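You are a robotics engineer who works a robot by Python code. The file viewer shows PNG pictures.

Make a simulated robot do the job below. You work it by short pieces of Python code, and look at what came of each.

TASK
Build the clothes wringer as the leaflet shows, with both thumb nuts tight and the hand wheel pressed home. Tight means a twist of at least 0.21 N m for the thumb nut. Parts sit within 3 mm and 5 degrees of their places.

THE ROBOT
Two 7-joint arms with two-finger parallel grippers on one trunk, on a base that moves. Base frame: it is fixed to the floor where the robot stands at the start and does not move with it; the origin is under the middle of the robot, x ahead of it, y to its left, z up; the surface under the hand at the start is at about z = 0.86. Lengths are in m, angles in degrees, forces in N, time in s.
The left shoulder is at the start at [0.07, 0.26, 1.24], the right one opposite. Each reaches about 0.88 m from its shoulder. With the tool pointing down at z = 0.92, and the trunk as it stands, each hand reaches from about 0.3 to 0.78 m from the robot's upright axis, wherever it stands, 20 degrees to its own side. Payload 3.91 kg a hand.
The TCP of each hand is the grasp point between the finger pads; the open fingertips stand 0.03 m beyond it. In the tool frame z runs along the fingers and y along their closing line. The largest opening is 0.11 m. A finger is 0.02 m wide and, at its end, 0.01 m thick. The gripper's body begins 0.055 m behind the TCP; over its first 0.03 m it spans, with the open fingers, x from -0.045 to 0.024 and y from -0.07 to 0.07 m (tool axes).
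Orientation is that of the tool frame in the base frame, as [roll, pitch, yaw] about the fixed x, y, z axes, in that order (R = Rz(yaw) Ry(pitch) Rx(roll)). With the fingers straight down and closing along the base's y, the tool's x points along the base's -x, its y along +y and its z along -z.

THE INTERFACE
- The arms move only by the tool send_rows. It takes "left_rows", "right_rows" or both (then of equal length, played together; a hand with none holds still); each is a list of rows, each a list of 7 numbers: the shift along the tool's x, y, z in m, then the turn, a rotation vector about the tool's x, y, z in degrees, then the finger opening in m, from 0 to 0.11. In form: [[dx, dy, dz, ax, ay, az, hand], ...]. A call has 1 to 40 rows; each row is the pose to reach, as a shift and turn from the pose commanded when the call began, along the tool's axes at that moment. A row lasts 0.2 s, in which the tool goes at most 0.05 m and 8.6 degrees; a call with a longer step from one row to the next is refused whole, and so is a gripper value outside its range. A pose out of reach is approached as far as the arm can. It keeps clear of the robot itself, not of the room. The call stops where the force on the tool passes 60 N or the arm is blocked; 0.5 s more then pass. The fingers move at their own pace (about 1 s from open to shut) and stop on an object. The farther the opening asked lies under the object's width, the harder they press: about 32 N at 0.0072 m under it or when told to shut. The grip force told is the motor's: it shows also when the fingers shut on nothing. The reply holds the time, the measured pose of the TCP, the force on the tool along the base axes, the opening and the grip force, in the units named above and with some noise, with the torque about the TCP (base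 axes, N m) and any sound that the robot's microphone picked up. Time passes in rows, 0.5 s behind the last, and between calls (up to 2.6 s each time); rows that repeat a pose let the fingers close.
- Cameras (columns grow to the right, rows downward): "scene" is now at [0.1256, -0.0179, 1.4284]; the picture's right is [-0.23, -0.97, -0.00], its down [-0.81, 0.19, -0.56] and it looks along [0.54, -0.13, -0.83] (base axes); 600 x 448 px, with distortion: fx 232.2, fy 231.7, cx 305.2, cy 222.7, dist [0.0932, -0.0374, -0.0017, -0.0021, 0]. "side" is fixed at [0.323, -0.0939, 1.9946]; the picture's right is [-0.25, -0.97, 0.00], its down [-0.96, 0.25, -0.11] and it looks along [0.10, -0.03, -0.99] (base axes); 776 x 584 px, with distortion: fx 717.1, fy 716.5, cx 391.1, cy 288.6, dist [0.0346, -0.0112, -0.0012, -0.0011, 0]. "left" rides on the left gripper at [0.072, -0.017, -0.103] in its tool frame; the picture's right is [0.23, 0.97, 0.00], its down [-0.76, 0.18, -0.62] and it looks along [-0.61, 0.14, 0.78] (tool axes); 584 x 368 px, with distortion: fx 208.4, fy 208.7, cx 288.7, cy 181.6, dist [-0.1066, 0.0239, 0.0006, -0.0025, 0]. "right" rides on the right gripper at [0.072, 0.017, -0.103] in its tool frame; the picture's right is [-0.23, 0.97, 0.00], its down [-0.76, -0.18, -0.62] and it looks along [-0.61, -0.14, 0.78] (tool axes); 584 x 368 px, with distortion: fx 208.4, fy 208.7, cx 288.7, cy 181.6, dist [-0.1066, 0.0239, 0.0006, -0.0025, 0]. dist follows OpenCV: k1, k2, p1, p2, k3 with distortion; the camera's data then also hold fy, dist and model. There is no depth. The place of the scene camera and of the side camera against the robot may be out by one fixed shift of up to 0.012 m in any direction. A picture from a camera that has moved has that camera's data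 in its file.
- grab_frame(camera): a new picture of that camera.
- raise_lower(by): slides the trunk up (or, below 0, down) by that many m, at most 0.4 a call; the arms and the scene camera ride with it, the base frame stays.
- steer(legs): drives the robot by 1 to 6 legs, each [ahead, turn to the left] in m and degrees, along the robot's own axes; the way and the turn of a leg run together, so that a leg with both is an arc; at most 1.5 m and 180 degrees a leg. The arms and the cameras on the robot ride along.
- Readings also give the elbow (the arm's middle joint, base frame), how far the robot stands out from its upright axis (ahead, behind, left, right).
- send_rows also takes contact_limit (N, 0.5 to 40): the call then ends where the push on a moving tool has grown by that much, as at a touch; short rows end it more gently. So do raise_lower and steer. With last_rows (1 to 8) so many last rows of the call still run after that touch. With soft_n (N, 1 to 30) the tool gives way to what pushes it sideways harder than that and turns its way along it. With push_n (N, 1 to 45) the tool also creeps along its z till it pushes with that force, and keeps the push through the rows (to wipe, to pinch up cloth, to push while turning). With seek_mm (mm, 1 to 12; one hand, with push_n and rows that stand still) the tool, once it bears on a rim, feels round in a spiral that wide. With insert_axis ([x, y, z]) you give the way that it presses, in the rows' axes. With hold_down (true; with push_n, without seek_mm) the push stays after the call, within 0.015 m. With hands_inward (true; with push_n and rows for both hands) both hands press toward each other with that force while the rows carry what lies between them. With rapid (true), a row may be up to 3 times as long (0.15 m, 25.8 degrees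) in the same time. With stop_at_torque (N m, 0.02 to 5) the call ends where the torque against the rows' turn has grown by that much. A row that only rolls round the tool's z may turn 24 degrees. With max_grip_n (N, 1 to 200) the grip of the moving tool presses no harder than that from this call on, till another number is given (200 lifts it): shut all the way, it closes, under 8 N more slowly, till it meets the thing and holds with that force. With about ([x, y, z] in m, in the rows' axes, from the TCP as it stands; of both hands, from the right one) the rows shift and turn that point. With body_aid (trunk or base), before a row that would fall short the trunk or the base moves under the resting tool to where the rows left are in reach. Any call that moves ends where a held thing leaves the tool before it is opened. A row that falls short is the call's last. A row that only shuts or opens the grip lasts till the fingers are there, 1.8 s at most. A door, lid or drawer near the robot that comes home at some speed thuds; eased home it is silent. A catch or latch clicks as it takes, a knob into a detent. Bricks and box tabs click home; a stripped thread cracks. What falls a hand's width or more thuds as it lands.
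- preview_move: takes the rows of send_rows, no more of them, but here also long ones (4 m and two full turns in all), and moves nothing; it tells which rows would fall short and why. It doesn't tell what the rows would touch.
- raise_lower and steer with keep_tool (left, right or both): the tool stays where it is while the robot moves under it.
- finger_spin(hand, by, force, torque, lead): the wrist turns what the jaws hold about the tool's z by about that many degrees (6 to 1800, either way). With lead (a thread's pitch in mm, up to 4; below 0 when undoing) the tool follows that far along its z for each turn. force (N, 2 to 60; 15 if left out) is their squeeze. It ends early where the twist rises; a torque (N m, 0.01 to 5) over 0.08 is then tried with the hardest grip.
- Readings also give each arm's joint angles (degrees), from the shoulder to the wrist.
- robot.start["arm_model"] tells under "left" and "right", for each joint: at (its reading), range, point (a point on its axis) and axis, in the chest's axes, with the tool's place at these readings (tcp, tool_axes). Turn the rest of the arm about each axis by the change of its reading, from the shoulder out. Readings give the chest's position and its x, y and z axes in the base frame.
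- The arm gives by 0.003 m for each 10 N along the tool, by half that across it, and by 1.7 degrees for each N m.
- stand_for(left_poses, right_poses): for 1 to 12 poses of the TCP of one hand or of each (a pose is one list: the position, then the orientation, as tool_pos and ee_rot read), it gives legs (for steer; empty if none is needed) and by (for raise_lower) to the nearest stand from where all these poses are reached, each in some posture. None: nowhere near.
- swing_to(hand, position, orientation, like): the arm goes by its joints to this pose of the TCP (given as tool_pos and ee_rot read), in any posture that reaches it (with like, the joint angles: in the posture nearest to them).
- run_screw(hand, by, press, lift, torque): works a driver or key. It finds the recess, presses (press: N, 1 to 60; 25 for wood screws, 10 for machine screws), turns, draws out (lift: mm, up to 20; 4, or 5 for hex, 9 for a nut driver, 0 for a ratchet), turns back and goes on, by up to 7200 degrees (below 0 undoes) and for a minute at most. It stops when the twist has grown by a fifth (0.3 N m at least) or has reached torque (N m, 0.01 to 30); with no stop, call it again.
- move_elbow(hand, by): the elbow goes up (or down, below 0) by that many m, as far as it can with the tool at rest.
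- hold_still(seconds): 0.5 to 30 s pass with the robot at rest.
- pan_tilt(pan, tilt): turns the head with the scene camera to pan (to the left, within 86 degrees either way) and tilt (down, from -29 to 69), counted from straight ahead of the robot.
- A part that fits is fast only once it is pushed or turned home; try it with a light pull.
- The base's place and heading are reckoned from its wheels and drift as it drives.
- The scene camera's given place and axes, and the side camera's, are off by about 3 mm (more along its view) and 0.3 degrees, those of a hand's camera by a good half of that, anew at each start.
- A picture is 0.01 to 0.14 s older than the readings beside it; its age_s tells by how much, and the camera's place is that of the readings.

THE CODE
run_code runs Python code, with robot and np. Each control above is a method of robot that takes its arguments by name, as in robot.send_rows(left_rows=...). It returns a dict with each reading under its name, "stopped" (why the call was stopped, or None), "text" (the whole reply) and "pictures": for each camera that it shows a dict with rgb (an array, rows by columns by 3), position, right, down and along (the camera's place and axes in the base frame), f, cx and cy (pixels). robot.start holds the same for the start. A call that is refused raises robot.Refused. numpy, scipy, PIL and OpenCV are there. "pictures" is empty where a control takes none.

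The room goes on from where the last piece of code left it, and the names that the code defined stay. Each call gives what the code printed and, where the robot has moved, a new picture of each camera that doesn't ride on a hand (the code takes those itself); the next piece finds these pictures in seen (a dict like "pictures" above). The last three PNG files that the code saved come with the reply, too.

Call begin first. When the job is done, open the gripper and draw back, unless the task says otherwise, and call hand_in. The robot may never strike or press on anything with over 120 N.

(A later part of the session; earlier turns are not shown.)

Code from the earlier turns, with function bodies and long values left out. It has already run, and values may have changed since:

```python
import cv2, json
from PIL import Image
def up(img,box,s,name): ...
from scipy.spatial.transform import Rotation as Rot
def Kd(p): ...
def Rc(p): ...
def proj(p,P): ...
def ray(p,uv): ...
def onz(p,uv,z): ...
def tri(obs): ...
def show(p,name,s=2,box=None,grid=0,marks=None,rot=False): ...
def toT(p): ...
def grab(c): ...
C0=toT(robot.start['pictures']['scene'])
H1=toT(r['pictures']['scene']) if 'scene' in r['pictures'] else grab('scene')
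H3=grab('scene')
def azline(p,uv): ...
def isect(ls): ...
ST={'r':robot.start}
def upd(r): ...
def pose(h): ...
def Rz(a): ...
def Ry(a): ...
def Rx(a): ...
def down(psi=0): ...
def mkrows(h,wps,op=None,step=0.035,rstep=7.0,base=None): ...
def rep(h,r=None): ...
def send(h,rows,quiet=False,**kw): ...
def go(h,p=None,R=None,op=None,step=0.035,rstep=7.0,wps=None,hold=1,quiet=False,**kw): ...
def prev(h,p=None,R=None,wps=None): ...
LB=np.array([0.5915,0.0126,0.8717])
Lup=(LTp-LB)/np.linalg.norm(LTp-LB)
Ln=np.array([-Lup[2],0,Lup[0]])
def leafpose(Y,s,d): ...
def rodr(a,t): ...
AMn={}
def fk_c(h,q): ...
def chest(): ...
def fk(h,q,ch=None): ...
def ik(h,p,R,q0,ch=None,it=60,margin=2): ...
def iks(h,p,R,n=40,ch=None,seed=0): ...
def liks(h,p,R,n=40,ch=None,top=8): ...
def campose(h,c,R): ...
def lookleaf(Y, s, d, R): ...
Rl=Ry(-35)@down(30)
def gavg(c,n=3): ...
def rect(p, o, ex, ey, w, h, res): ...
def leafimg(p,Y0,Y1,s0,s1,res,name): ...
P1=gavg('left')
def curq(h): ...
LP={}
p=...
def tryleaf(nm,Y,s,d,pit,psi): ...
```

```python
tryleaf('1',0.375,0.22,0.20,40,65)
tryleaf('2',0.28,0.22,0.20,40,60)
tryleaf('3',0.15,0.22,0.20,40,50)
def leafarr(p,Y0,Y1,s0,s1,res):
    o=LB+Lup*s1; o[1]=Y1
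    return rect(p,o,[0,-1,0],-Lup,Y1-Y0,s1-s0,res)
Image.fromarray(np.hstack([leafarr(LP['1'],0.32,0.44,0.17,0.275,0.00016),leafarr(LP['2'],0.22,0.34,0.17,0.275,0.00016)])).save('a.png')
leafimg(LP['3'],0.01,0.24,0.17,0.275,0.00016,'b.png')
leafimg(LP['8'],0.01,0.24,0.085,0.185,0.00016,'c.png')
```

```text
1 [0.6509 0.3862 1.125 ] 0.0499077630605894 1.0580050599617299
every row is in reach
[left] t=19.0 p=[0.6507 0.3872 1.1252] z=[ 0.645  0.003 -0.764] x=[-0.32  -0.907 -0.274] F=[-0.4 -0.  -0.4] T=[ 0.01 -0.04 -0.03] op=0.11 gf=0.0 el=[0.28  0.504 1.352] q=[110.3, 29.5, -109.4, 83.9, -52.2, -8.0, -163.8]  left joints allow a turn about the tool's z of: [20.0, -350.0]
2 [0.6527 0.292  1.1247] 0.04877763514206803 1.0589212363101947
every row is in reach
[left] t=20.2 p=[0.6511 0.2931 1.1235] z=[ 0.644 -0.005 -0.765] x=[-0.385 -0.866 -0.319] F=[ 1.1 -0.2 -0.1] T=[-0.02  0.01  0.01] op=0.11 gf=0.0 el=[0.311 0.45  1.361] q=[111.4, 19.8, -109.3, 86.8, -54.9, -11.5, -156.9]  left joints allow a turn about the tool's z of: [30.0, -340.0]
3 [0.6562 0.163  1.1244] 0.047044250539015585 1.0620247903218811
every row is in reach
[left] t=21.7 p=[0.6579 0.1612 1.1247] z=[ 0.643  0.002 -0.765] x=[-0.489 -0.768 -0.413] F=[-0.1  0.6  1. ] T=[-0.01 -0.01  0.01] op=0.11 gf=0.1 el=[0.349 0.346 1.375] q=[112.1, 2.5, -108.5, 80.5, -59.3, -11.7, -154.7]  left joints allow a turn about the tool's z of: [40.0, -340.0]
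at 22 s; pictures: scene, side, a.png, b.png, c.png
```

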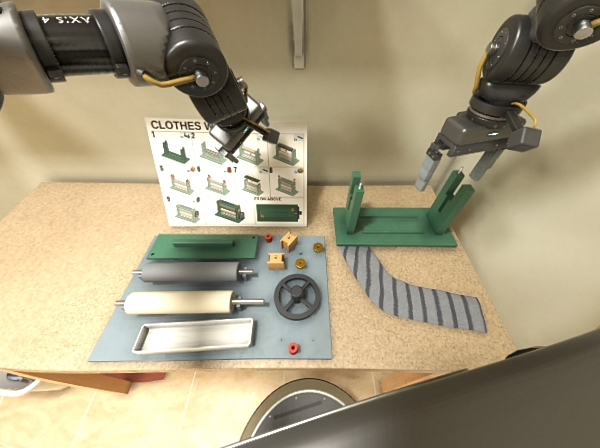

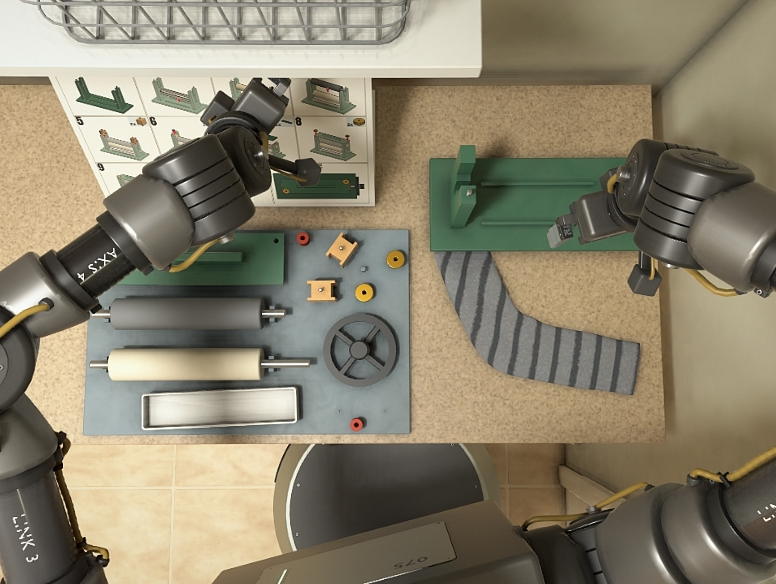

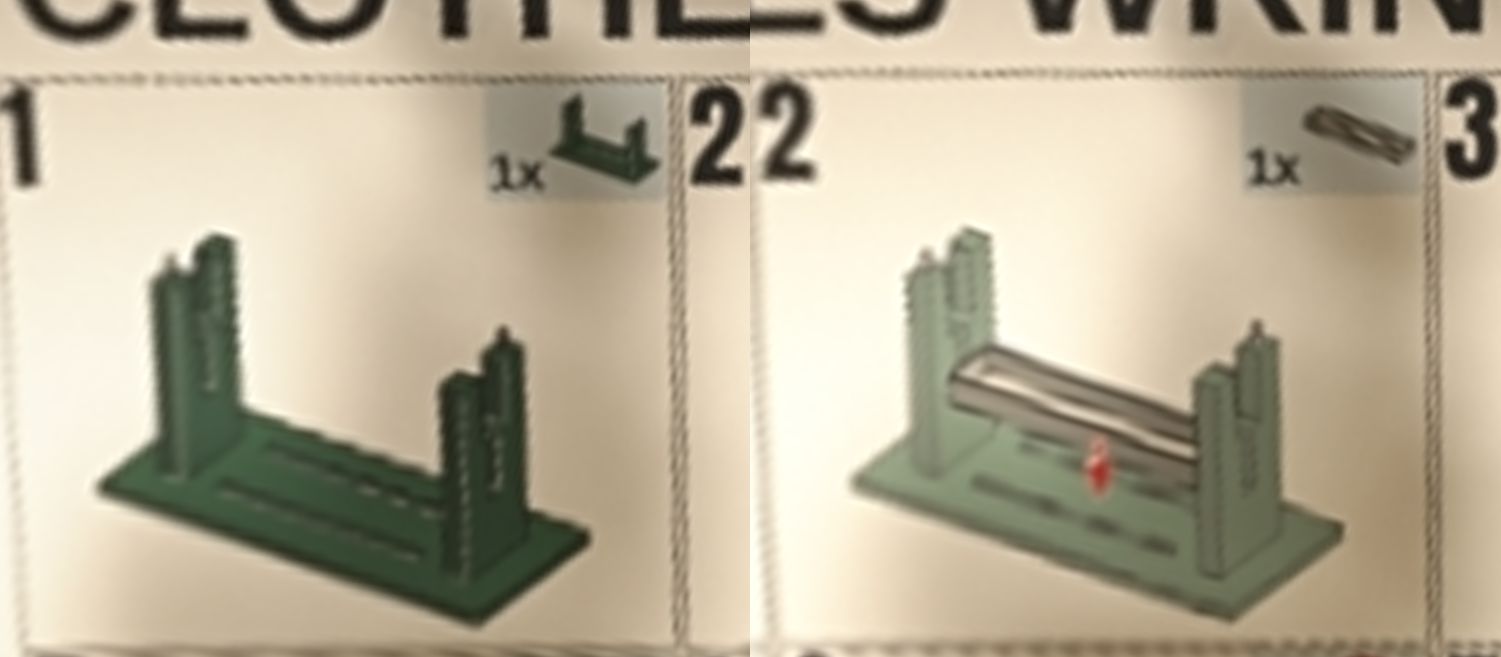

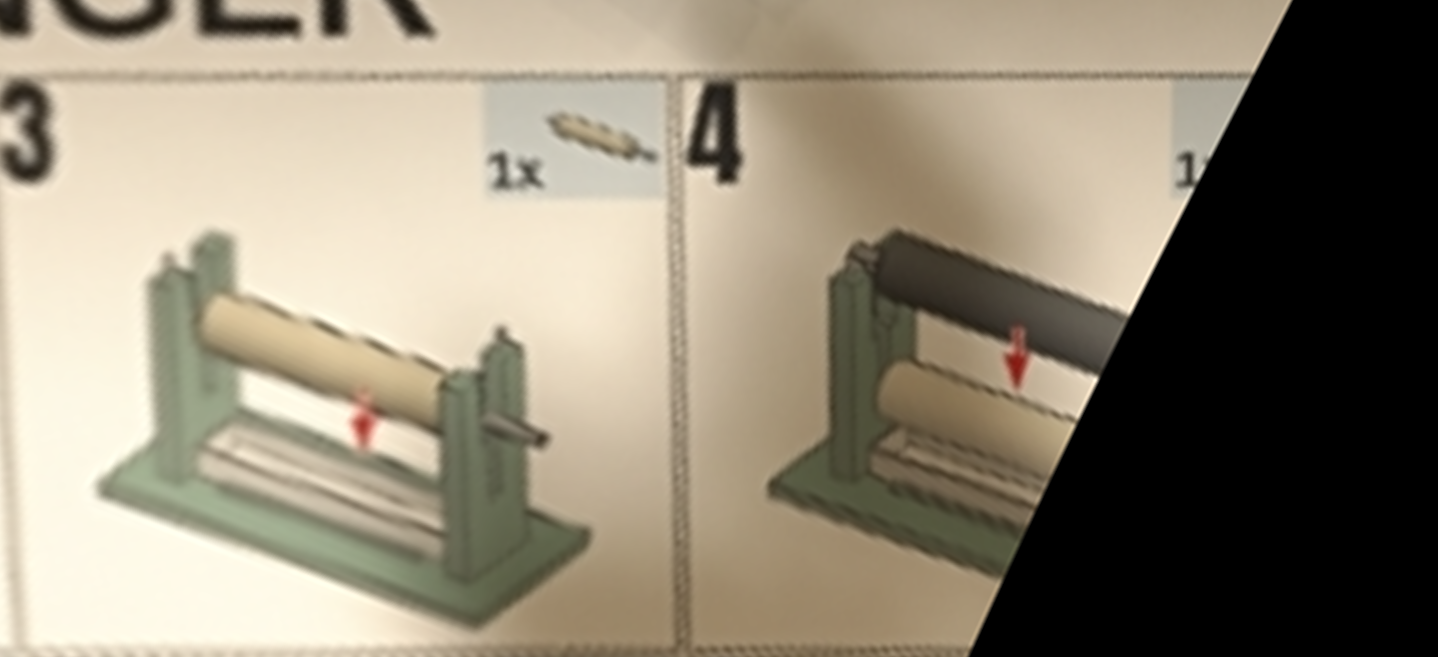

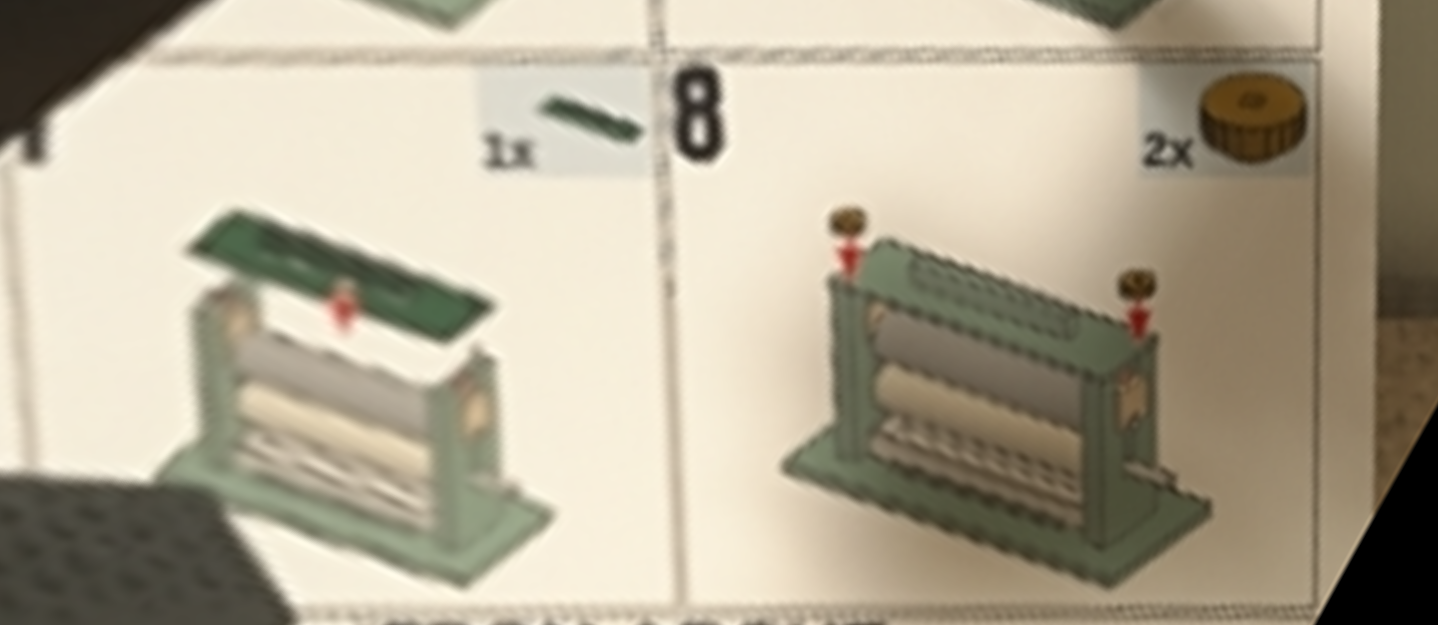

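```python
def gp(h,n=3):
    p=gavg(h,n); p['tcp']=pose(h); p['hand']=h; return p
def relcam(p):
    t,R=p['tcp']; return R.T@(p['position']-t), R.T@Rc(p)
go('left',[0.55,0.16,1.15],Ry(-20)@down(50))
VL=[]
for (x,y,z,psi) in [(0.50,0.07,1.02,45),(0.50,0.06,1.0,90),(0.46,0.06,1.0,135),(0.42,0.06,1.0,180)]:
    R=down(psi)
    t=robot.preview_move(left_rows=mkrows('left',[([x,y,z],R)]))['text']; print(t)
    if 'every row' in t:
        go('left',[x,y,z],R,hold=2); VL.append(gp('left')); print(relcam(VL[-1])[0],Rot.from_matrix(relcam(VL[-1])[1]).as_rotvec(degrees=True))
for i,nm in zip((0,1,-1),'abc'): show(VL[i],nm+'.png',2.5,(60,0,540,230),rot=True)
```

```text
[left] t=23.2 p=[0.5506 0.1592 1.1514] z=[ 0.341 -0.002 -0.94 ] x=[-0.611 -0.761 -0.22 ] F=[-0.1 -0.4 -0.1] T=[ 0.   -0.02  0.01] op=0.11 gf=0.0 el=[0.323 0.351 1.428] q=[120.9, 4.7, -105.7, 91.1, -70.1, 11.6, -146.6]  left joints allow a turn about the tool's z of: [30.0, -320.0]
every row is in reach
[left] t=25.1 p=[0.5004 0.0707 1.019 ] z=[-0.     0.002 -1.   ] x=[-0.705 -0.709 -0.002] F=[-0.3  0.5 -0.6] T=[-0.01  0.01 -0.02] op=0.11 gf=0.0 el=[0.364 0.264 1.351] q=[109.8, -10.4, -112.2, 81.9, -67.0, 22.7, -146.1]  left joints allow a turn about the tool's z of: [40.0, -320.0]
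[ 0.0716 -0.016  -0.1037] [-32.3671 -25.9186  73.7548]
every row is in reach
[left] t=26.9 p=[0.4995 0.0607 0.9991] z=[-0.003  0.003 -1.   ] x=[ 0.001 -1.    -0.003] F=[ 0.  -0.4  0.3] T=[-0.03 -0.01 -0.03] op=0.11 gf=0.1 el=[0.369 0.255 1.326] q=[105.2, -11.7, -109.5, 79.0, -70.6, 19.0, -103.0]  left joints allow a turn about the tool's z of: [90.0, -280.0]
[ 0.07   -0.016  -0.1043] [-32.3584 -25.6573  73.7356]
every row is in reach
[left] t=28.8 p=[0.4592 0.0584 1.0003] z=[ 0.004 -0.001 -1.   ] x=[ 0.708 -0.706  0.003] F=[ 1.2  0.  -0.5] T=[0.   0.   0.01] op=0.11 gf=0.1 el=[0.374 0.271 1.33 ] q=[104.8, -8.7, -105.9, 90.5, -71.5, 14.2, -49.7]  left joints allow a turn about the tool's z of: [140.0, -220.0]
[ 0.07   -0.0195 -0.1025] [-32.5344 -25.6838  73.7482]
every row is in reach
[left] t=30.7 p=[0.4192 0.0618 0.9999] z=[-0.    -0.003 -1.   ] x=[ 1.    -0.001  0.   ] F=[-0.1 -0.1 -1. ] T=[0.01 0.01 0.01] op=0.11 gf=0.0 el=[0.372 0.287 1.332] q=[105.4, -6.9, -104.4, 101.0, -71.1, 11.8, 3.5]  left joints allow a turn about the tool's z of: [180.0, -170.0]
[ 0.0731 -0.0188 -0.1032] [-32.3078 -25.8332  73.7013]
at 31 s; pictures: scene, side, a.png, b.png, c.png
```

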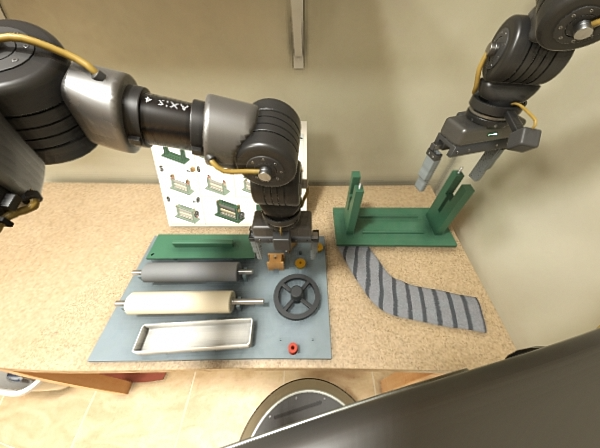

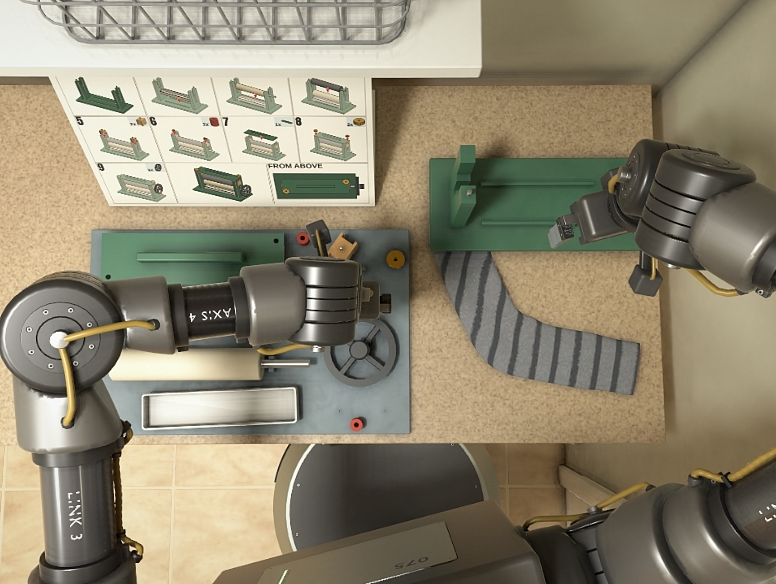

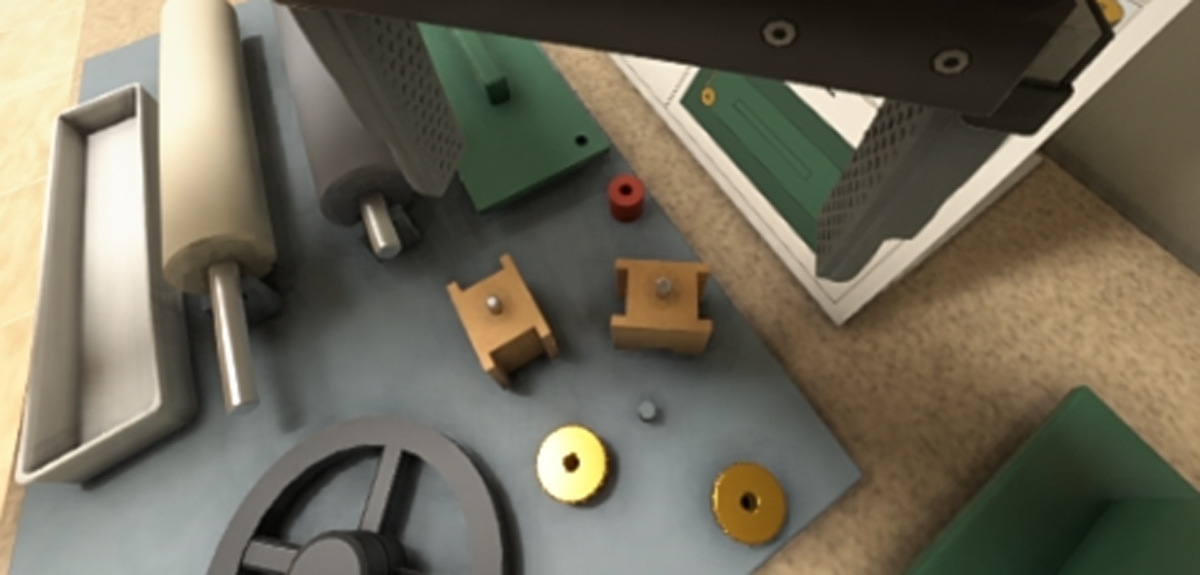

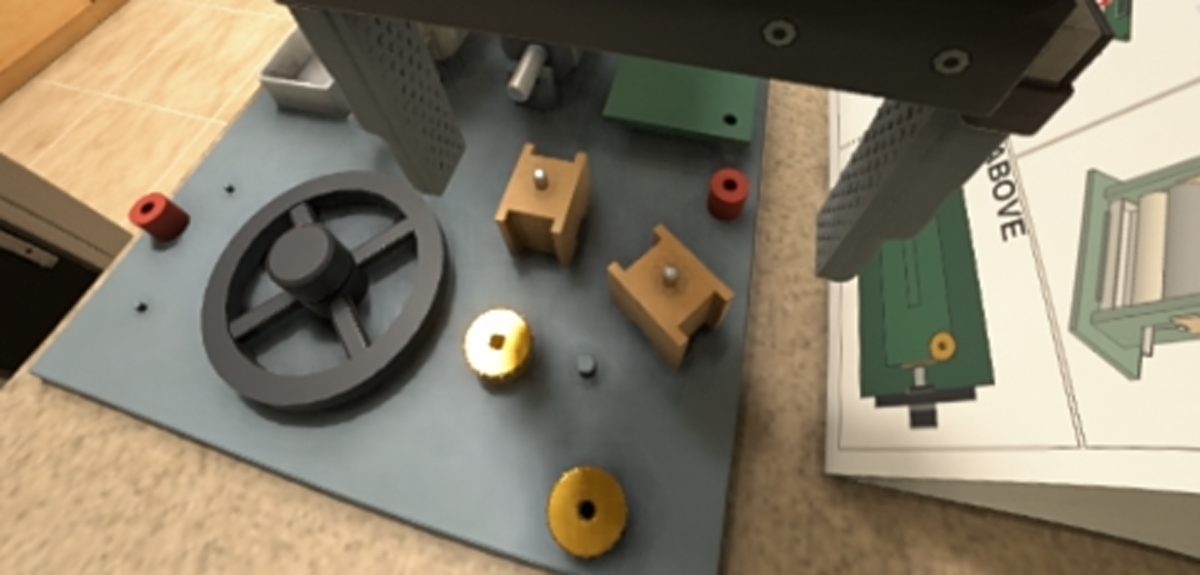

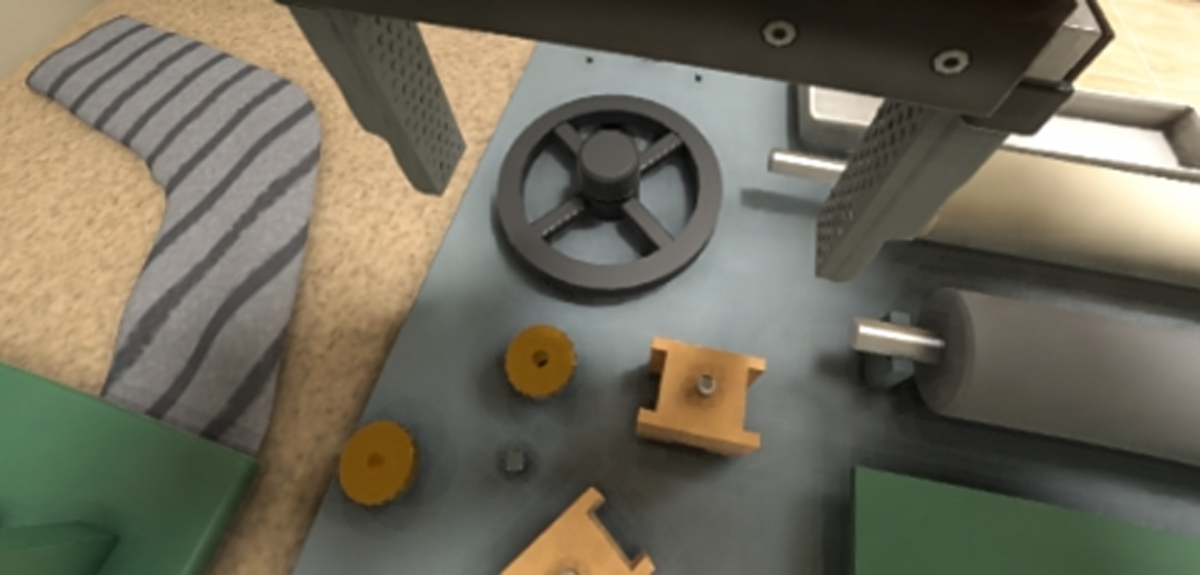

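```python
from scipy.optimize import least_squares
# feature matching between rectified leaflet views -> bundle adjust camera mount
names=list(LP.keys()); res=0.0005
o=LB+Lup*0.30; o[1]=0.45
def maskhand(p):
    m=np.zeros(p['rgb'].shape[:2],np.uint8)+255
    poly=np.array([[0,368],[584,368],[584,250],[430,230],[385,150],[355,145],[350,175],[365,222],[232,200],[215,112],[195,112],[120,165],[80,200],[0,200]])
    if p.get('hand','left')=='right':
        poly=np.c_[577-poly[:,0],poly[:,1]]
    cv2.fillPoly(m,[poly],0); m[:4]=0; m[:,:4]=0; m[:,-4:]=0; return m
R_={};M_={}
for n in names:
    p=LP[n]; R_[n]=cv2.cvtColor(rect(p,o,[0,-1,0],-Lup,0.44,0.30,res),cv2.COLOR_RGB2GRAY)
    q=dict(p); q['rgb']=maskhand(p); M_[n]=rect(q,o,[0,-1,0],-Lup,0.44,0.30,res)>250
def track(R_,M_,names,to3d,views,win=20,srch=14,nf=300):
    tr=[]
    for n in names:
        m=cv2.erode(M_[n].astype(np.uint8),np.ones((2*win+3,2*win+3),np.uint8))
        pts=cv2.goodFeaturesToTrack(R_[n],nf,0.03,win,mask=m,blockSize=9)
        if pts is None: continue
        for x,y in pts.reshape(-1,2).astype(int):
            if min(x,y)<win+srch+1 or x>R_[n].shape[1]-win-srch-2 or y>R_[n].shape[0]-win-srch-2: continue
            T=R_[n][y-win:y+win+1,x-win:x+win+1]; ob=[(n,proj(views[n],to3d(x,y))[0])]
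            for k in names:
                if k==n or not M_[k][y-win-srch:y+win+srch+1,x-win-srch:x+win+srch+1].all(): continue
                c=cv2.matchTemplate(R_[k][y-win-srch:y+win+srch+1,x-win-srch:x+win+srch+1],T,cv2.TM_CCOEFF_NORMED)
                j,i=np.unravel_index(c.argmax(),c.shape)
                if c[j,i]<0.8 or min(i,j)==0 or max(i,j)==2*srch: continue
                dx=0.5*(c[j,i-1]-c[j,i+1])/(c[j,i-1]-2*c[j,i]+c[j,i+1]); dy=0.5*(c[j-1,i]-c[j+1,i])/(c[j-1,i]-2*c[j,i]+c[j+1,i])
                ob.append((k,proj(views[k],to3d(x+i-srch+dx,y+j-srch+dy))[0]))
            if len(ob)>1: tr.append(ob)
    return tr
to3d=lambda x,y:o+np.array([0,-1,0])*x*res-Lup*y*res
tr=track(R_,M_,names,to3d,LP); print(len(tr))
def corr(p,x):
    q=dict(p); R=Rc(p); q['position']=p['position']+R@x[:3]; R2=R@Rot.from_rotvec(x[3:6]).as_matrix()
    q['right'],q['down'],q['along']=R2[:,0],R2[:,1],R2[:,2]; return q
obs={n:[(i,uv) for i,t in enumerate(tr) for k,uv in t if k==n] for n in names}
def resid(x,per=False):
    nrm=Rot.from_rotvec([0,x[6],0]).as_matrix()@Rot.from_rotvec(Lup*x[7]).as_matrix()@Ln; d=(LB+Lup*.15+[0,.2,0])@nrm+x[8]
    S=np.zeros((len(tr),3));N=np.zeros(len(tr));PP={}
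    for j,n in enumerate(names):
        q=corr(LP[n],x[:6])
        if per: q=corr(q,x[9+6*j:15+6*j])
        idx=np.array([i for i,_ in obs[n]]); v=ray(q,[uv for _,uv in obs[n]])
        P=q['position']+v*((d-q['position']@nrm)/(v@nrm))[:,None]; PP[n]=(idx,P); S[idx]+=P; N[idx]+=1
    S/=N[:,None]
    r=np.concatenate([(P-S[idx]).ravel() for idx,P in PP.values()])*1000
    pr=np.r_[x[:3]/0.002,x[3:6]/0.004]*0.3
    if per: pr=np.r_[pr,(x[9:].reshape(-1,6)/np.array([.001]*3+[.003]*3)).ravel()*0.3]
    return np.r_[r,pr]
print('raw rms',np.sqrt(np.mean(resid(np.zeros(9))**2)))
s=least_squares(resid,np.zeros(9),loss='soft_l1',f_scale=0.3,x_scale=1e-3); print(s.x*1000,np.sqrt(np.mean(s.fun**2)))
s2=least_squares(resid,np.r_[s.x,np.zeros(6*len(names))],loss='soft_l1',f_scale=0.3,x_scale=1e-3,kwargs={'per':True}); print(s2.x[:9]*1000,np.sqrt(np.mean(s2.fun**2))); print(s2.x[9:].reshape(-1,6)*1000)
```

```text
374
raw rms 1.1893638032672766
[  0.8823   4.6721  -9.7549   3.2018  -5.0059   0.9526 -92.3631 -10.982   18.6786] 0.5962487510289168
[  4.2584  -0.1452  -1.0199  -3.1041   5.9617  -0.4284 -81.0082   4.9868  13.8532] 0.31257858545271827
[[-0.8797 -0.98   -0.2344 -1.1508 -1.5436 -2.7262]
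 [ 0.3962  1.142  -0.3656 -2.0385  0.6711 -0.6033]
 [ 0.6532  0.3185  1.3049 -0.3067  1.2942  0.8035]
 [-0.198   0.6803  0.5527  0.2313  1.4294 -0.4682]
 [-1.235  -1.3759 -0.4919  1.9457  0.4905 -0.76  ]
 [-1.9829 -0.2144 -0.6826  1.1105 -1.5206  0.8335]
 [ 1.4021 -0.4242 -0.6042  0.3584 -0.3986  1.5344]
 [ 0.7897 -0.3918 -0.0625 -0.6083  2.8952  1.7349]
 [ 0.8105  1.4341  0.865  -1.0367 -0.7267 -0.9157]]
at 31 s; pictures: none, as the robot has not moved
```

```python
NOM={}
for h in ('left','right'):
    sg=1 if h=='left' else -1
    NOM[h]=np.array([[0.23*sg,0.97,0],[-0.76,0.18*sg,-0.62],[-0.61,0.14*sg,0.78]]).T
def probe(h):
    upd(robot.hold_still(seconds=0.5)); p=grab(h); p['tcp']=pose(h); a,b=relcam(p)
    print(pose(h)[0],ST['r'][h+'_ee_rot'],'cam',p['position'],'rel',a,np.round(Rot.from_matrix(b).as_rotvec(degrees=True),2),'fk',fk(h,curq(h))[0]); return p
PR=[]
PR.append(probe('left')); PR.append(probe('left'))
for d in ([0.02,0,0],[-0.02,0,0],[-0.02,0,0],[0.02,0,0],[0,0.02,0],[0,-0.02,0],[0,-0.02,0],[0,0.02,0]):
    send('left',[d+[0,0,0,0.11]]*2,quiet=True); print(d,end=' '); PR.append(probe('left'))
```

```text
[0.4193 0.0618 0.9999] [179.9, 0.0, -14.5] cam [0.4914 0.0811 1.1031] rel [ 0.0721 -0.0193 -0.1032] [-32.46 -25.8   73.87] fk [0.4202 0.0628 0.9998]
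[0.4194 0.0619 0.9999] [179.9, 0.0, -14.5] cam [0.4915 0.081  1.1031] rel [ 0.072  -0.0192 -0.1032] [-32.45 -25.81  73.89] fk [0.4202 0.0628 0.9998]
[0.02, 0, 0] [0.4397 0.062  1.    ] [179.9, 0.1, -14.5] cam [0.5125 0.0803 1.103 ] rel [ 0.0726 -0.0183 -0.1032] [-32.32 -25.72  73.89] fk [0.4406 0.0626 1.0009]
[-0.02, 0, 0] [0.4211 0.0604 1.0001] [179.9, 0.0, -14.5] cam [0.4917 0.079  1.1032] rel [ 0.0705 -0.0186 -0.1031] [-32.49 -25.81  73.79] fk [0.4202 0.0601 1.    ]
[-0.02, 0, 0] [0.4001 0.059  0.9993] [179.9, 0.0, -14.5] cam [0.4726 0.0783 1.1023] rel [ 0.0725 -0.0193 -0.103 ] [-32.33 -25.82  73.83] fk [0.4001 0.0597 0.9996]
[0.02, 0, 0] [0.4208 0.0609 0.9998] [179.9, 0.0, -14.5] cam [0.4917 0.0788 1.1023] rel [ 0.0708 -0.0179 -0.1025] [-32.42 -25.79  73.8 ] fk [0.4193 0.0604 0.9991]
[0, 0.02, 0] [0.4206 0.0398 1.    ] [179.8, 0.1, -14.5] cam [0.4911 0.058  1.1035] rel [ 0.0703 -0.0181 -0.1037] [-32.27 -25.74  73.8 ] fk [0.4208 0.0401 1.002 ]
[0, -0.02, 0] [0.4196 0.06   0.9998] [179.9, 0.0, -14.5] cam [0.4914 0.0772 1.104 ] rel [ 0.0717 -0.0172 -0.1042] [-32.38 -25.73  73.9 ] fk [0.4174 0.0588 0.9993]
[0, -0.02, 0] [0.4191 0.0802 1.0005] [179.9, 0.1, -14.5] cam [0.4928 0.0981 1.1026] rel [ 0.0734 -0.0179 -0.1023] [-32.3  -25.68  73.89] fk [0.4182 0.079  0.9991]
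[0, 0.02, 0] [0.4193 0.0605 0.9986] [179.8, 0.1, -14.5] cam [0.492  0.0801 1.1026] rel [ 0.0725 -0.0195 -0.1042] [-32.27 -25.82  73.88] fk [0.4202 0.0615 0.9995]
at 42 s; pictures: scene, side
```

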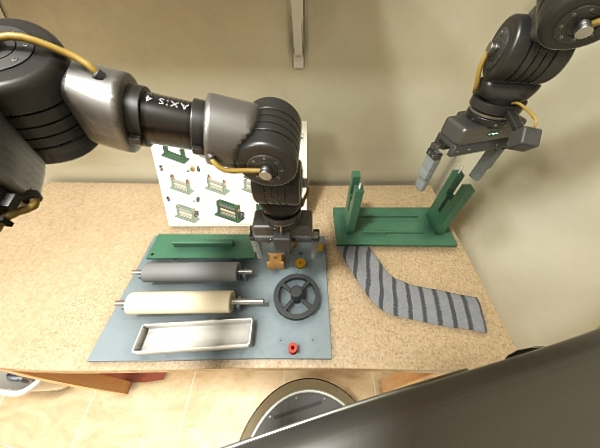

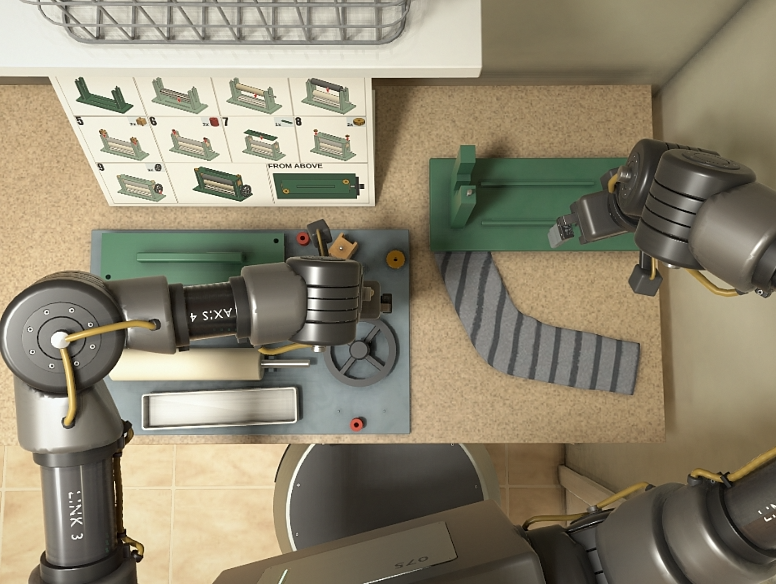

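```python
def shift(a,b,box):
    x0,y0,x1,y1=box
    A=cv2.cvtColor(a['rgb'],cv2.COLOR_RGB2GRAY)[y0:y1,x0:x1].astype(np.float32);B=cv2.cvtColor(b['rgb'],cv2.COLOR_RGB2GRAY)[y0:y1,x0:x1].astype(np.float32)
    W=np.eye(2,3,dtype=np.float32); _,W=cv2.findTransformECC(A,B,W,cv2.MOTION_TRANSLATION,(3,100,1e-6),None,3); return W[:,2]
X=onz(PR[0],[(290,75)],0.885)[0]; print(X,'px per mm',proj(PR[0],X+[0.001,0,0])-proj(PR[0],X),proj(PR[0],X+[0,0.001,0])-proj(PR[0],X))
for i in (1,3,5,7,9):
    print(i,shift(PR[0],PR[i],(225,35,345,110)),'pred from cam',proj(PR[i],X)-proj(PR[0],X),'tcp diff',(PR[i]['tcp'][0]-PR[0]['tcp'][0])*1000)
```

```text
[0.4513 0.0701 0.885 ] px per mm [[ 0.2308 -1.0573]] [[-1.0049 -0.2443]]
1 [-0.0797  0.0596] pred from cam [[-0.082  0.019]] tcp diff [0.0969 0.0248 0.    ]
3 [-1.8859 -0.2194] pred from cam [[-2.1804 -0.4242]] tcp diff [ 1.8024 -1.3969  0.2   ]
5 [-1.6654 -0.3004] pred from cam [[-2.2722  0.0348]] tcp diff [ 1.5816 -0.9372 -0.1   ]
7 [-1.6817 -1.3264] pred from cam [[-3.9678 -0.7315]] tcp diff [ 0.374  -1.8655 -0.1   ]
9 [-0.9462 -0.1176] pred from cam [[-0.9272  0.4808]] tcp diff [ 0.0316 -1.3338 -1.3   ]
at 42 s; pictures: none, as the robot has not moved
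```

```python
def chest_at(x,y,hd,z): return np.array([x,y,z]),Rz(hd)   # table frame
def selfmotion(h,p,R,q0,ch,n=30):
    q,ok=ik(h,np.array(p,float),R,q0,ch,it=100)
    if not ok: return []
    out=[q]
    for sg in (1,-1):
        qq=q.copy(); prevn=None
        for i in range(n):
            pp,RR,pts,axs=fk(h,qq,ch); J=np.vstack([np.cross(axs,pp-pts).T,axs.T]); nv=np.linalg.svd(J)[2][-1]
            if prevn is None: nv=nv*sg*np.sign(nv[2])
            elif nv@prevn<0: nv=-nv
            prevn=nv; q2,ok=ik(h,np.array(p,float),R,qq+nv*8,ch,it=6)
            if not ok or np.abs(q2-qq).max()<1: break
            qq=q2; out.append(qq)
    return out
def marg(h,q): rng=AMn[h]['rng']; return np.min(np.minimum(q-rng[:,0],rng[:,1]-q)[:6])
keys={'tray':[0.275,0.26,0.89],'cream':[0.36,0.305,0.9],'plate':[0.51,0.29,0.9],'plateUp':[0.5,0.29,1.1],'buf':[0.245,0.04,0.89],'nut':[0.5,-0.02,0.9],
 'mid':[0.58,-0.29,0.9],'midUp':[0.58,-0.29,1.15],'near':[0.45,-0.29,1.1],'far':[0.71,-0.29,1.1],'rpost':[0.595,-0.37,1.05],'rlow':[0.595,-0.37,0.93]}
import time
for (x,y,hd,z) in [(0,0,29,1.24),(0,0,29,1.15),(0,0,44,1.2)]:
    ch=chest_at(x,y,hd,z); print('stand',x,y,hd,z)
    for k,p in keys.items():
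        sm=selfmotion('right',p,down(150),[-40,135,25,100,-55,20,30],ch,12)
        if not sm: print('  ',k,'none'); continue
        b=max(sm,key=lambda q:marg('right',q)); els=np.array([fk('right',q,ch)[2][3] for q in sm])
        print('  ',k,np.round(b),'m',round(marg('right',b)),'el',np.round(fk('right',b,ch)[2][3],2),'elY range',np.round([els[:,1].min(),els[:,1].max()],2))
```

```text
stand 0 0 29 1.24
   tray none
   cream none
   plate none
   plateUp none
   buf none
   nut none
   mid [-46. 120.   1. 113. -38.   2.   6.] m 20 el [ 0.48 -0.4   1.35] elY range [-0.46 -0.27]
   midUp [ -6. 130.  -1. 115. -64.  32.   3.] m 17 el [ 0.38 -0.42  1.48] elY range [-0.45 -0.35]
   near none
   far [-37. 130.  14.  83. -64.  34. -12.] m 17 el [ 0.48 -0.36  1.42] elY range [-0.38 -0.3 ]
   rpost [ -7. 120. -16. 108. -58.  21.  -9.] m 26 el [ 0.39 -0.46  1.42] elY range [-0.49 -0.33]
   rlow [-26. 110. -10. 105. -50.   8. -10.] m 34 el [ 0.43 -0.47  1.34] elY range [-0.5 -0.3]
stand 0 0 29 1.15
   tray none
   cream none
   plate none
   plateUp none
   buf none
   nut [-63. 145.  52. 127. -60.   5.  55.] m 2 el [ 0.54 -0.22  1.28] elY range [-0.22 -0.22]
   mid [-26. 117.   2. 117. -56.  10.   6.] m 27 el [ 0.44 -0.44  1.29] elY range [-0.47 -0.3 ]
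   midUp [ -3. 135.   5. 106. -75.  43.  -6.] m 9 el [ 0.35 -0.4   1.42] elY range [-0.41 -0.37]
   near [ 19. 138. -11. 138. -60.  38.  15.] m 6 el [ 0.26 -0.45  1.42] elY range [-0.49 -0.42]
   far [-31. 137.  11.  76. -72.  45. -20.] m 10 el [ 0.46 -0.33  1.38] elY range [-0.34 -0.3 ]
   rpost [ -1. 128. -14. 106. -64.  32. -12.] m 19 el [ 0.36 -0.44  1.38] elY range [-0.47 -0.36]
   rlow [-10. 118. -16. 108. -55.  18.  -9.] m 29 el [ 0.4  -0.46  1.31] elY range [-0.5  -0.31]
stand 0 0 44 1.2
   tray none
   cream none
   plate none
   plateUp none
   buf none
   nut [-53. 138.  17. 138. -39. -10.  57.] m 6 el [ 0.58 -0.14  1.35] elY range [-0.2  -0.11]
   mid [ 39. 110. -68. 120. -59.   1.  -3.] m 24 el [ 0.44 -0.44  1.29] elY range [-0.46 -0.16]
   midUp [ 25. 137. -33. 117. -70.  36.  -6.] m 10 el [ 0.36 -0.4   1.45] elY range [-0.42 -0.35]
   near none
   far [ -0. 126. -25.  90. -64.  36. -16.] m 20 el [ 0.47 -0.34  1.41] elY range [-0.37 -0.24]
   rpost [ 33. 129. -56. 111. -64.  24. -18.] m 18 el [ 0.37 -0.44  1.39] elY range [-0.46 -0.28]
   rlow [ 36. 118. -72. 110. -52.  11. -16.] m 29 el [ 0.41 -0.45  1.33] elY range [-0.48 -0.23]
at 42 s; pictures: none, as the robot has not moved
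```

```python
go('left',[0.40,0.10,1.15],down(180))
prev('left',[0.20,0.52,1.15],down(200))
go('left',[0.20,0.52,1.15],down(200))
A=grab('left')
robot.pan_tilt(pan=85,tilt=40); B=grab('scene')
robot.pan_tilt(pan=-85,tilt=40); C=grab('scene')
upd(robot.pan_tilt(pan=-14,tilt=50))
show(A,'a.png',2,rot=True);show(B,'b.png',2,grid=50);show(C,'c.png',2,grid=50)
```

```text
[left] t=43.6 p=[0.4034 0.1016 1.1496] z=[ 0.002 -0.002 -1.   ] x=[1.    0.004 0.002] F=[-0.1  0.3  1.3] T=[0.04 0.02 0.01] op=0.11 gf=0.0 el=[0.308 0.328 1.459] q=[126.0, 1.7, -100.0, 107.7, -69.5, 31.3, 4.5]  left joints allow a turn about the tool's z of: [180.0, -170.0]
left hand would fall short: row 14 (row 14: joint 1, 3, 5 at its end (1 is at the shoulder); short by 0.016 m and 1.0 degrees; another posture of the arm reaches the last pose; with body_aid the robot looks for a place from which the rows are in reach)
[left] t=46.8 p=[0.2061 0.5079 1.1501] z=[ 0.002 -0.001 -1.   ] x=[0.945 0.328 0.002] F=[ 0.7 -0.7 -0.2] T=[ 0.02  0.04 -0.03] op=0.11 gf=0.1 el=[-0.015  0.606  1.412] q=[167.8, 63.9, -146.8, 135.5, -83.5, 31.1, -27.5]  left hand out of reach, approached as far as the arm can: row 14 (row 14: joint 1, 3, 5 at its end (1 is at the shoulder); short by 0.015 m and 1.0 degrees) | left joints allow a turn about the tool's z of: [140.0, -200.0]
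at 54 s; pictures: scene, side, a.png, b.png, c.png
```

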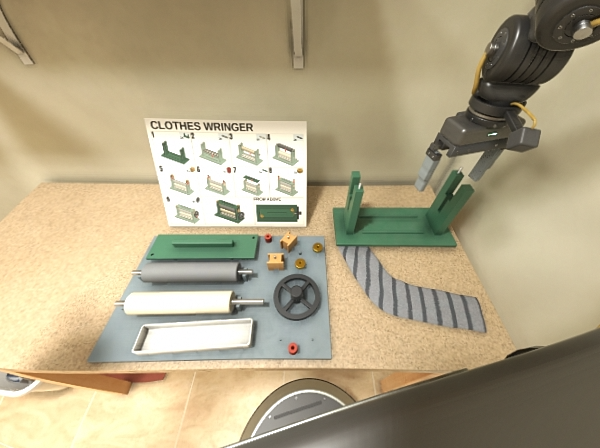

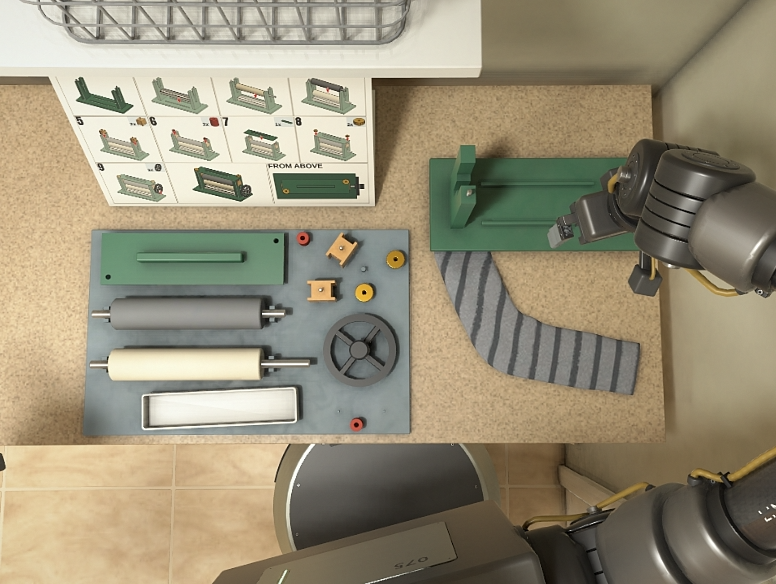

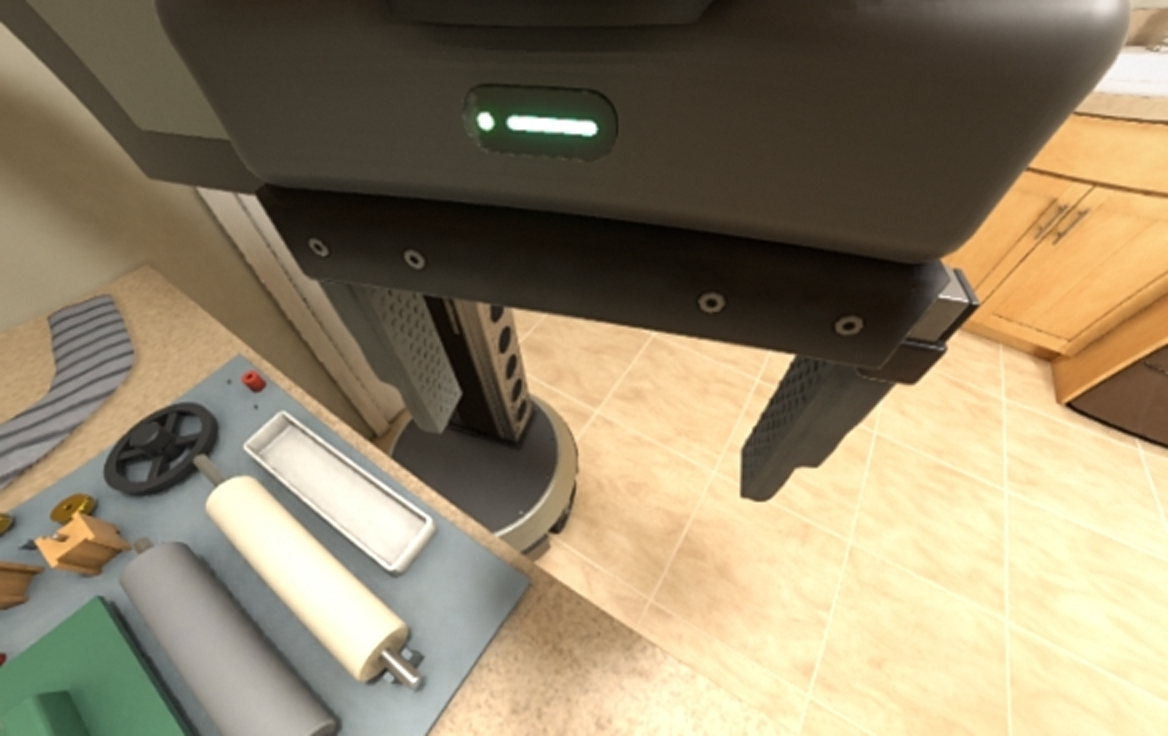

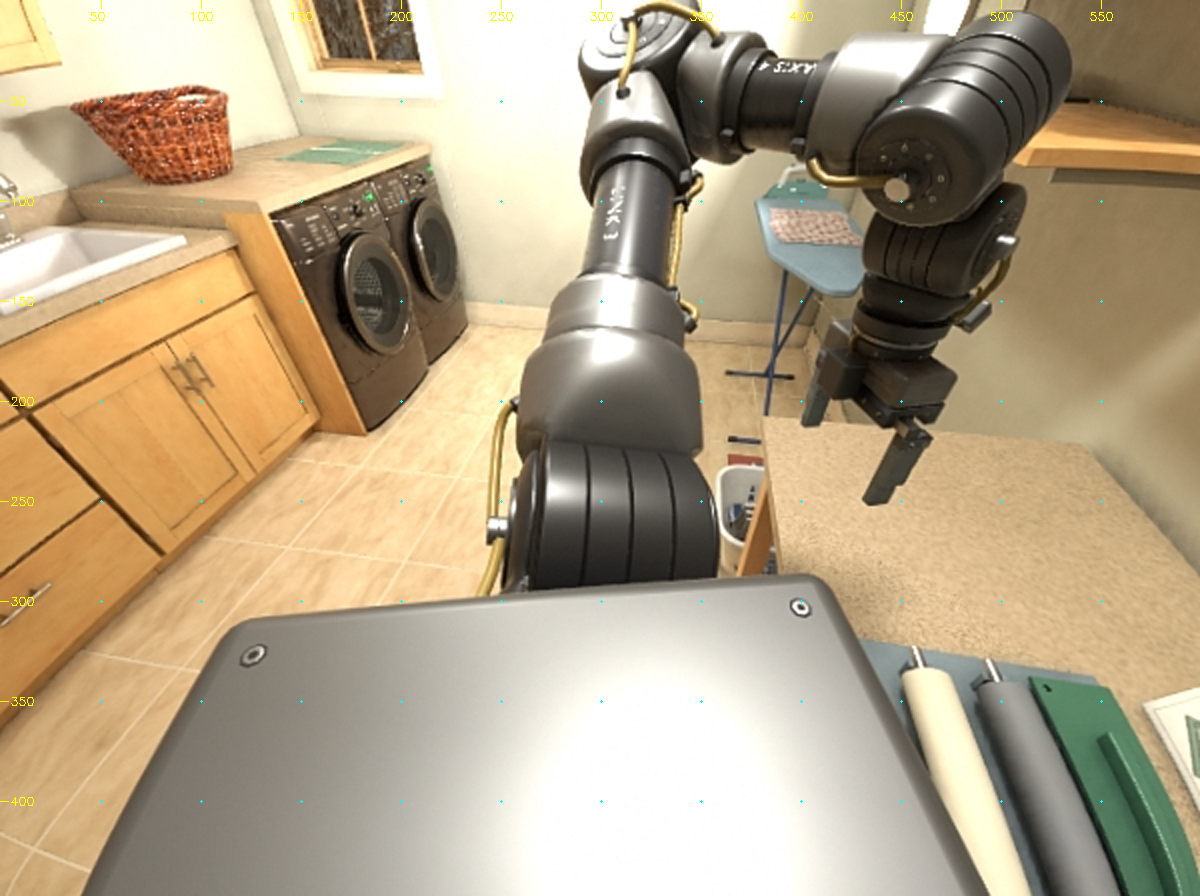

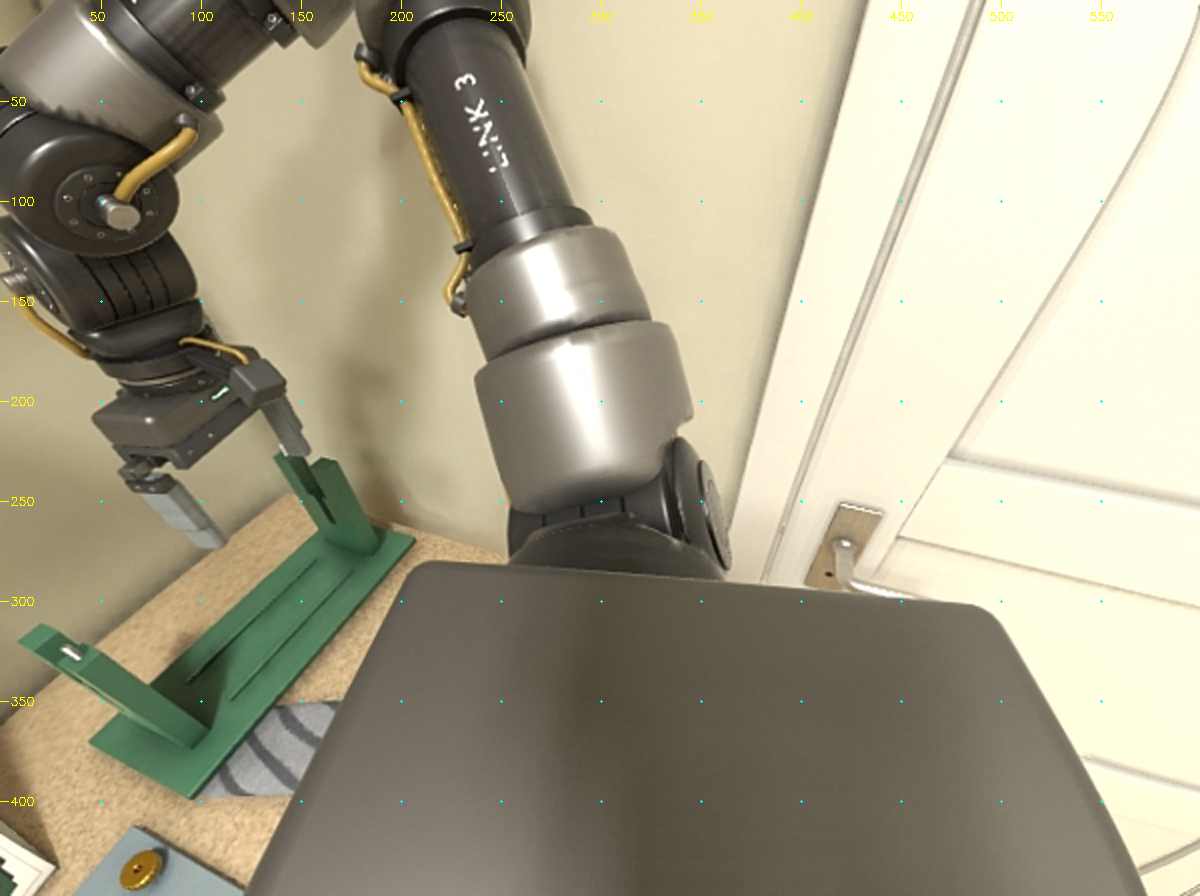

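```python
print('cabinets',onz(B,[(80,287),(158,215),(5,357),(182,217)],0.0))
print('table left',onz(B,[(381,209),(543,223)],0.86),onz(C0,[(40,149)],0.86))
print('basket',onz(B,[(358,240),(362,275)],0.3),'leg',onz(H3,[(256,413),(262,410)],0.0))
print('table leg R?',onz(H1,[(232,70)],0.0))
S1=gavg('side',5)
def ortho(p,X0,X1,Y0,Y1,z,res,name=None,grid=0.02,marks=None):
    im=rect(p,[X1,Y1,z],[0,-1,0],[-1,0,0],Y1-Y0,X1-X0,res).copy()
    if grid:
        ys=np.arange(np.ceil(Y0/grid),np.floor(Y1/grid)+1)*grid; xs=np.arange(np.ceil(X0/grid),np.floor(X1/grid)+1)*grid
        for y in ys:
            cv2.putText(im,f'{y*1000:.0f}',(int((Y1-y)/res)-12,12),0,0.38,(255,255,0),1)
            for x in xs: cv2.circle(im,(int(round((Y1-y)/res)),int(round((X1-x)/res))),1,(0,255,255),-1)
        for x in xs: cv2.putText(im,f'{x*1000:.0f}',(0,int((X1-x)/res)+4),0,0.38,(255,255,0),1)
    if marks is not None:
        for m in marks: cv2.drawMarker(im,(int(round((Y1-m[1])/res)),int(round((X1-m[0])/res))),(255,0,255),cv2.MARKER_CROSS,11,1)
    if name: Image.fromarray(im).save(name)
    return im
ortho(S1,0.21,0.58,-0.06,0.49,0.89,0.0004,'a.png');
```

```text
cabinets [[-1.6879  0.8591  0.    ]
 [-1.6885  1.6911  0.    ]
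 [-1.7068  0.3808  0.    ]
 [-1.4497  1.7002  0.    ]]
table left [[0.2201 0.9436 0.86  ]
 [0.8044 0.9448 0.86  ]] [[0.7913 0.9407 0.86  ]]
basket [[0.2084 1.3327 0.3   ]
 [0.2288 1.0294 0.3   ]] leg [[0.2547 0.8765 0.    ]
 [0.2871 0.8728 0.    ]]
table leg R? [[-10.2296   6.1981   0.    ]]
at 54 s; pictures: a.png
```

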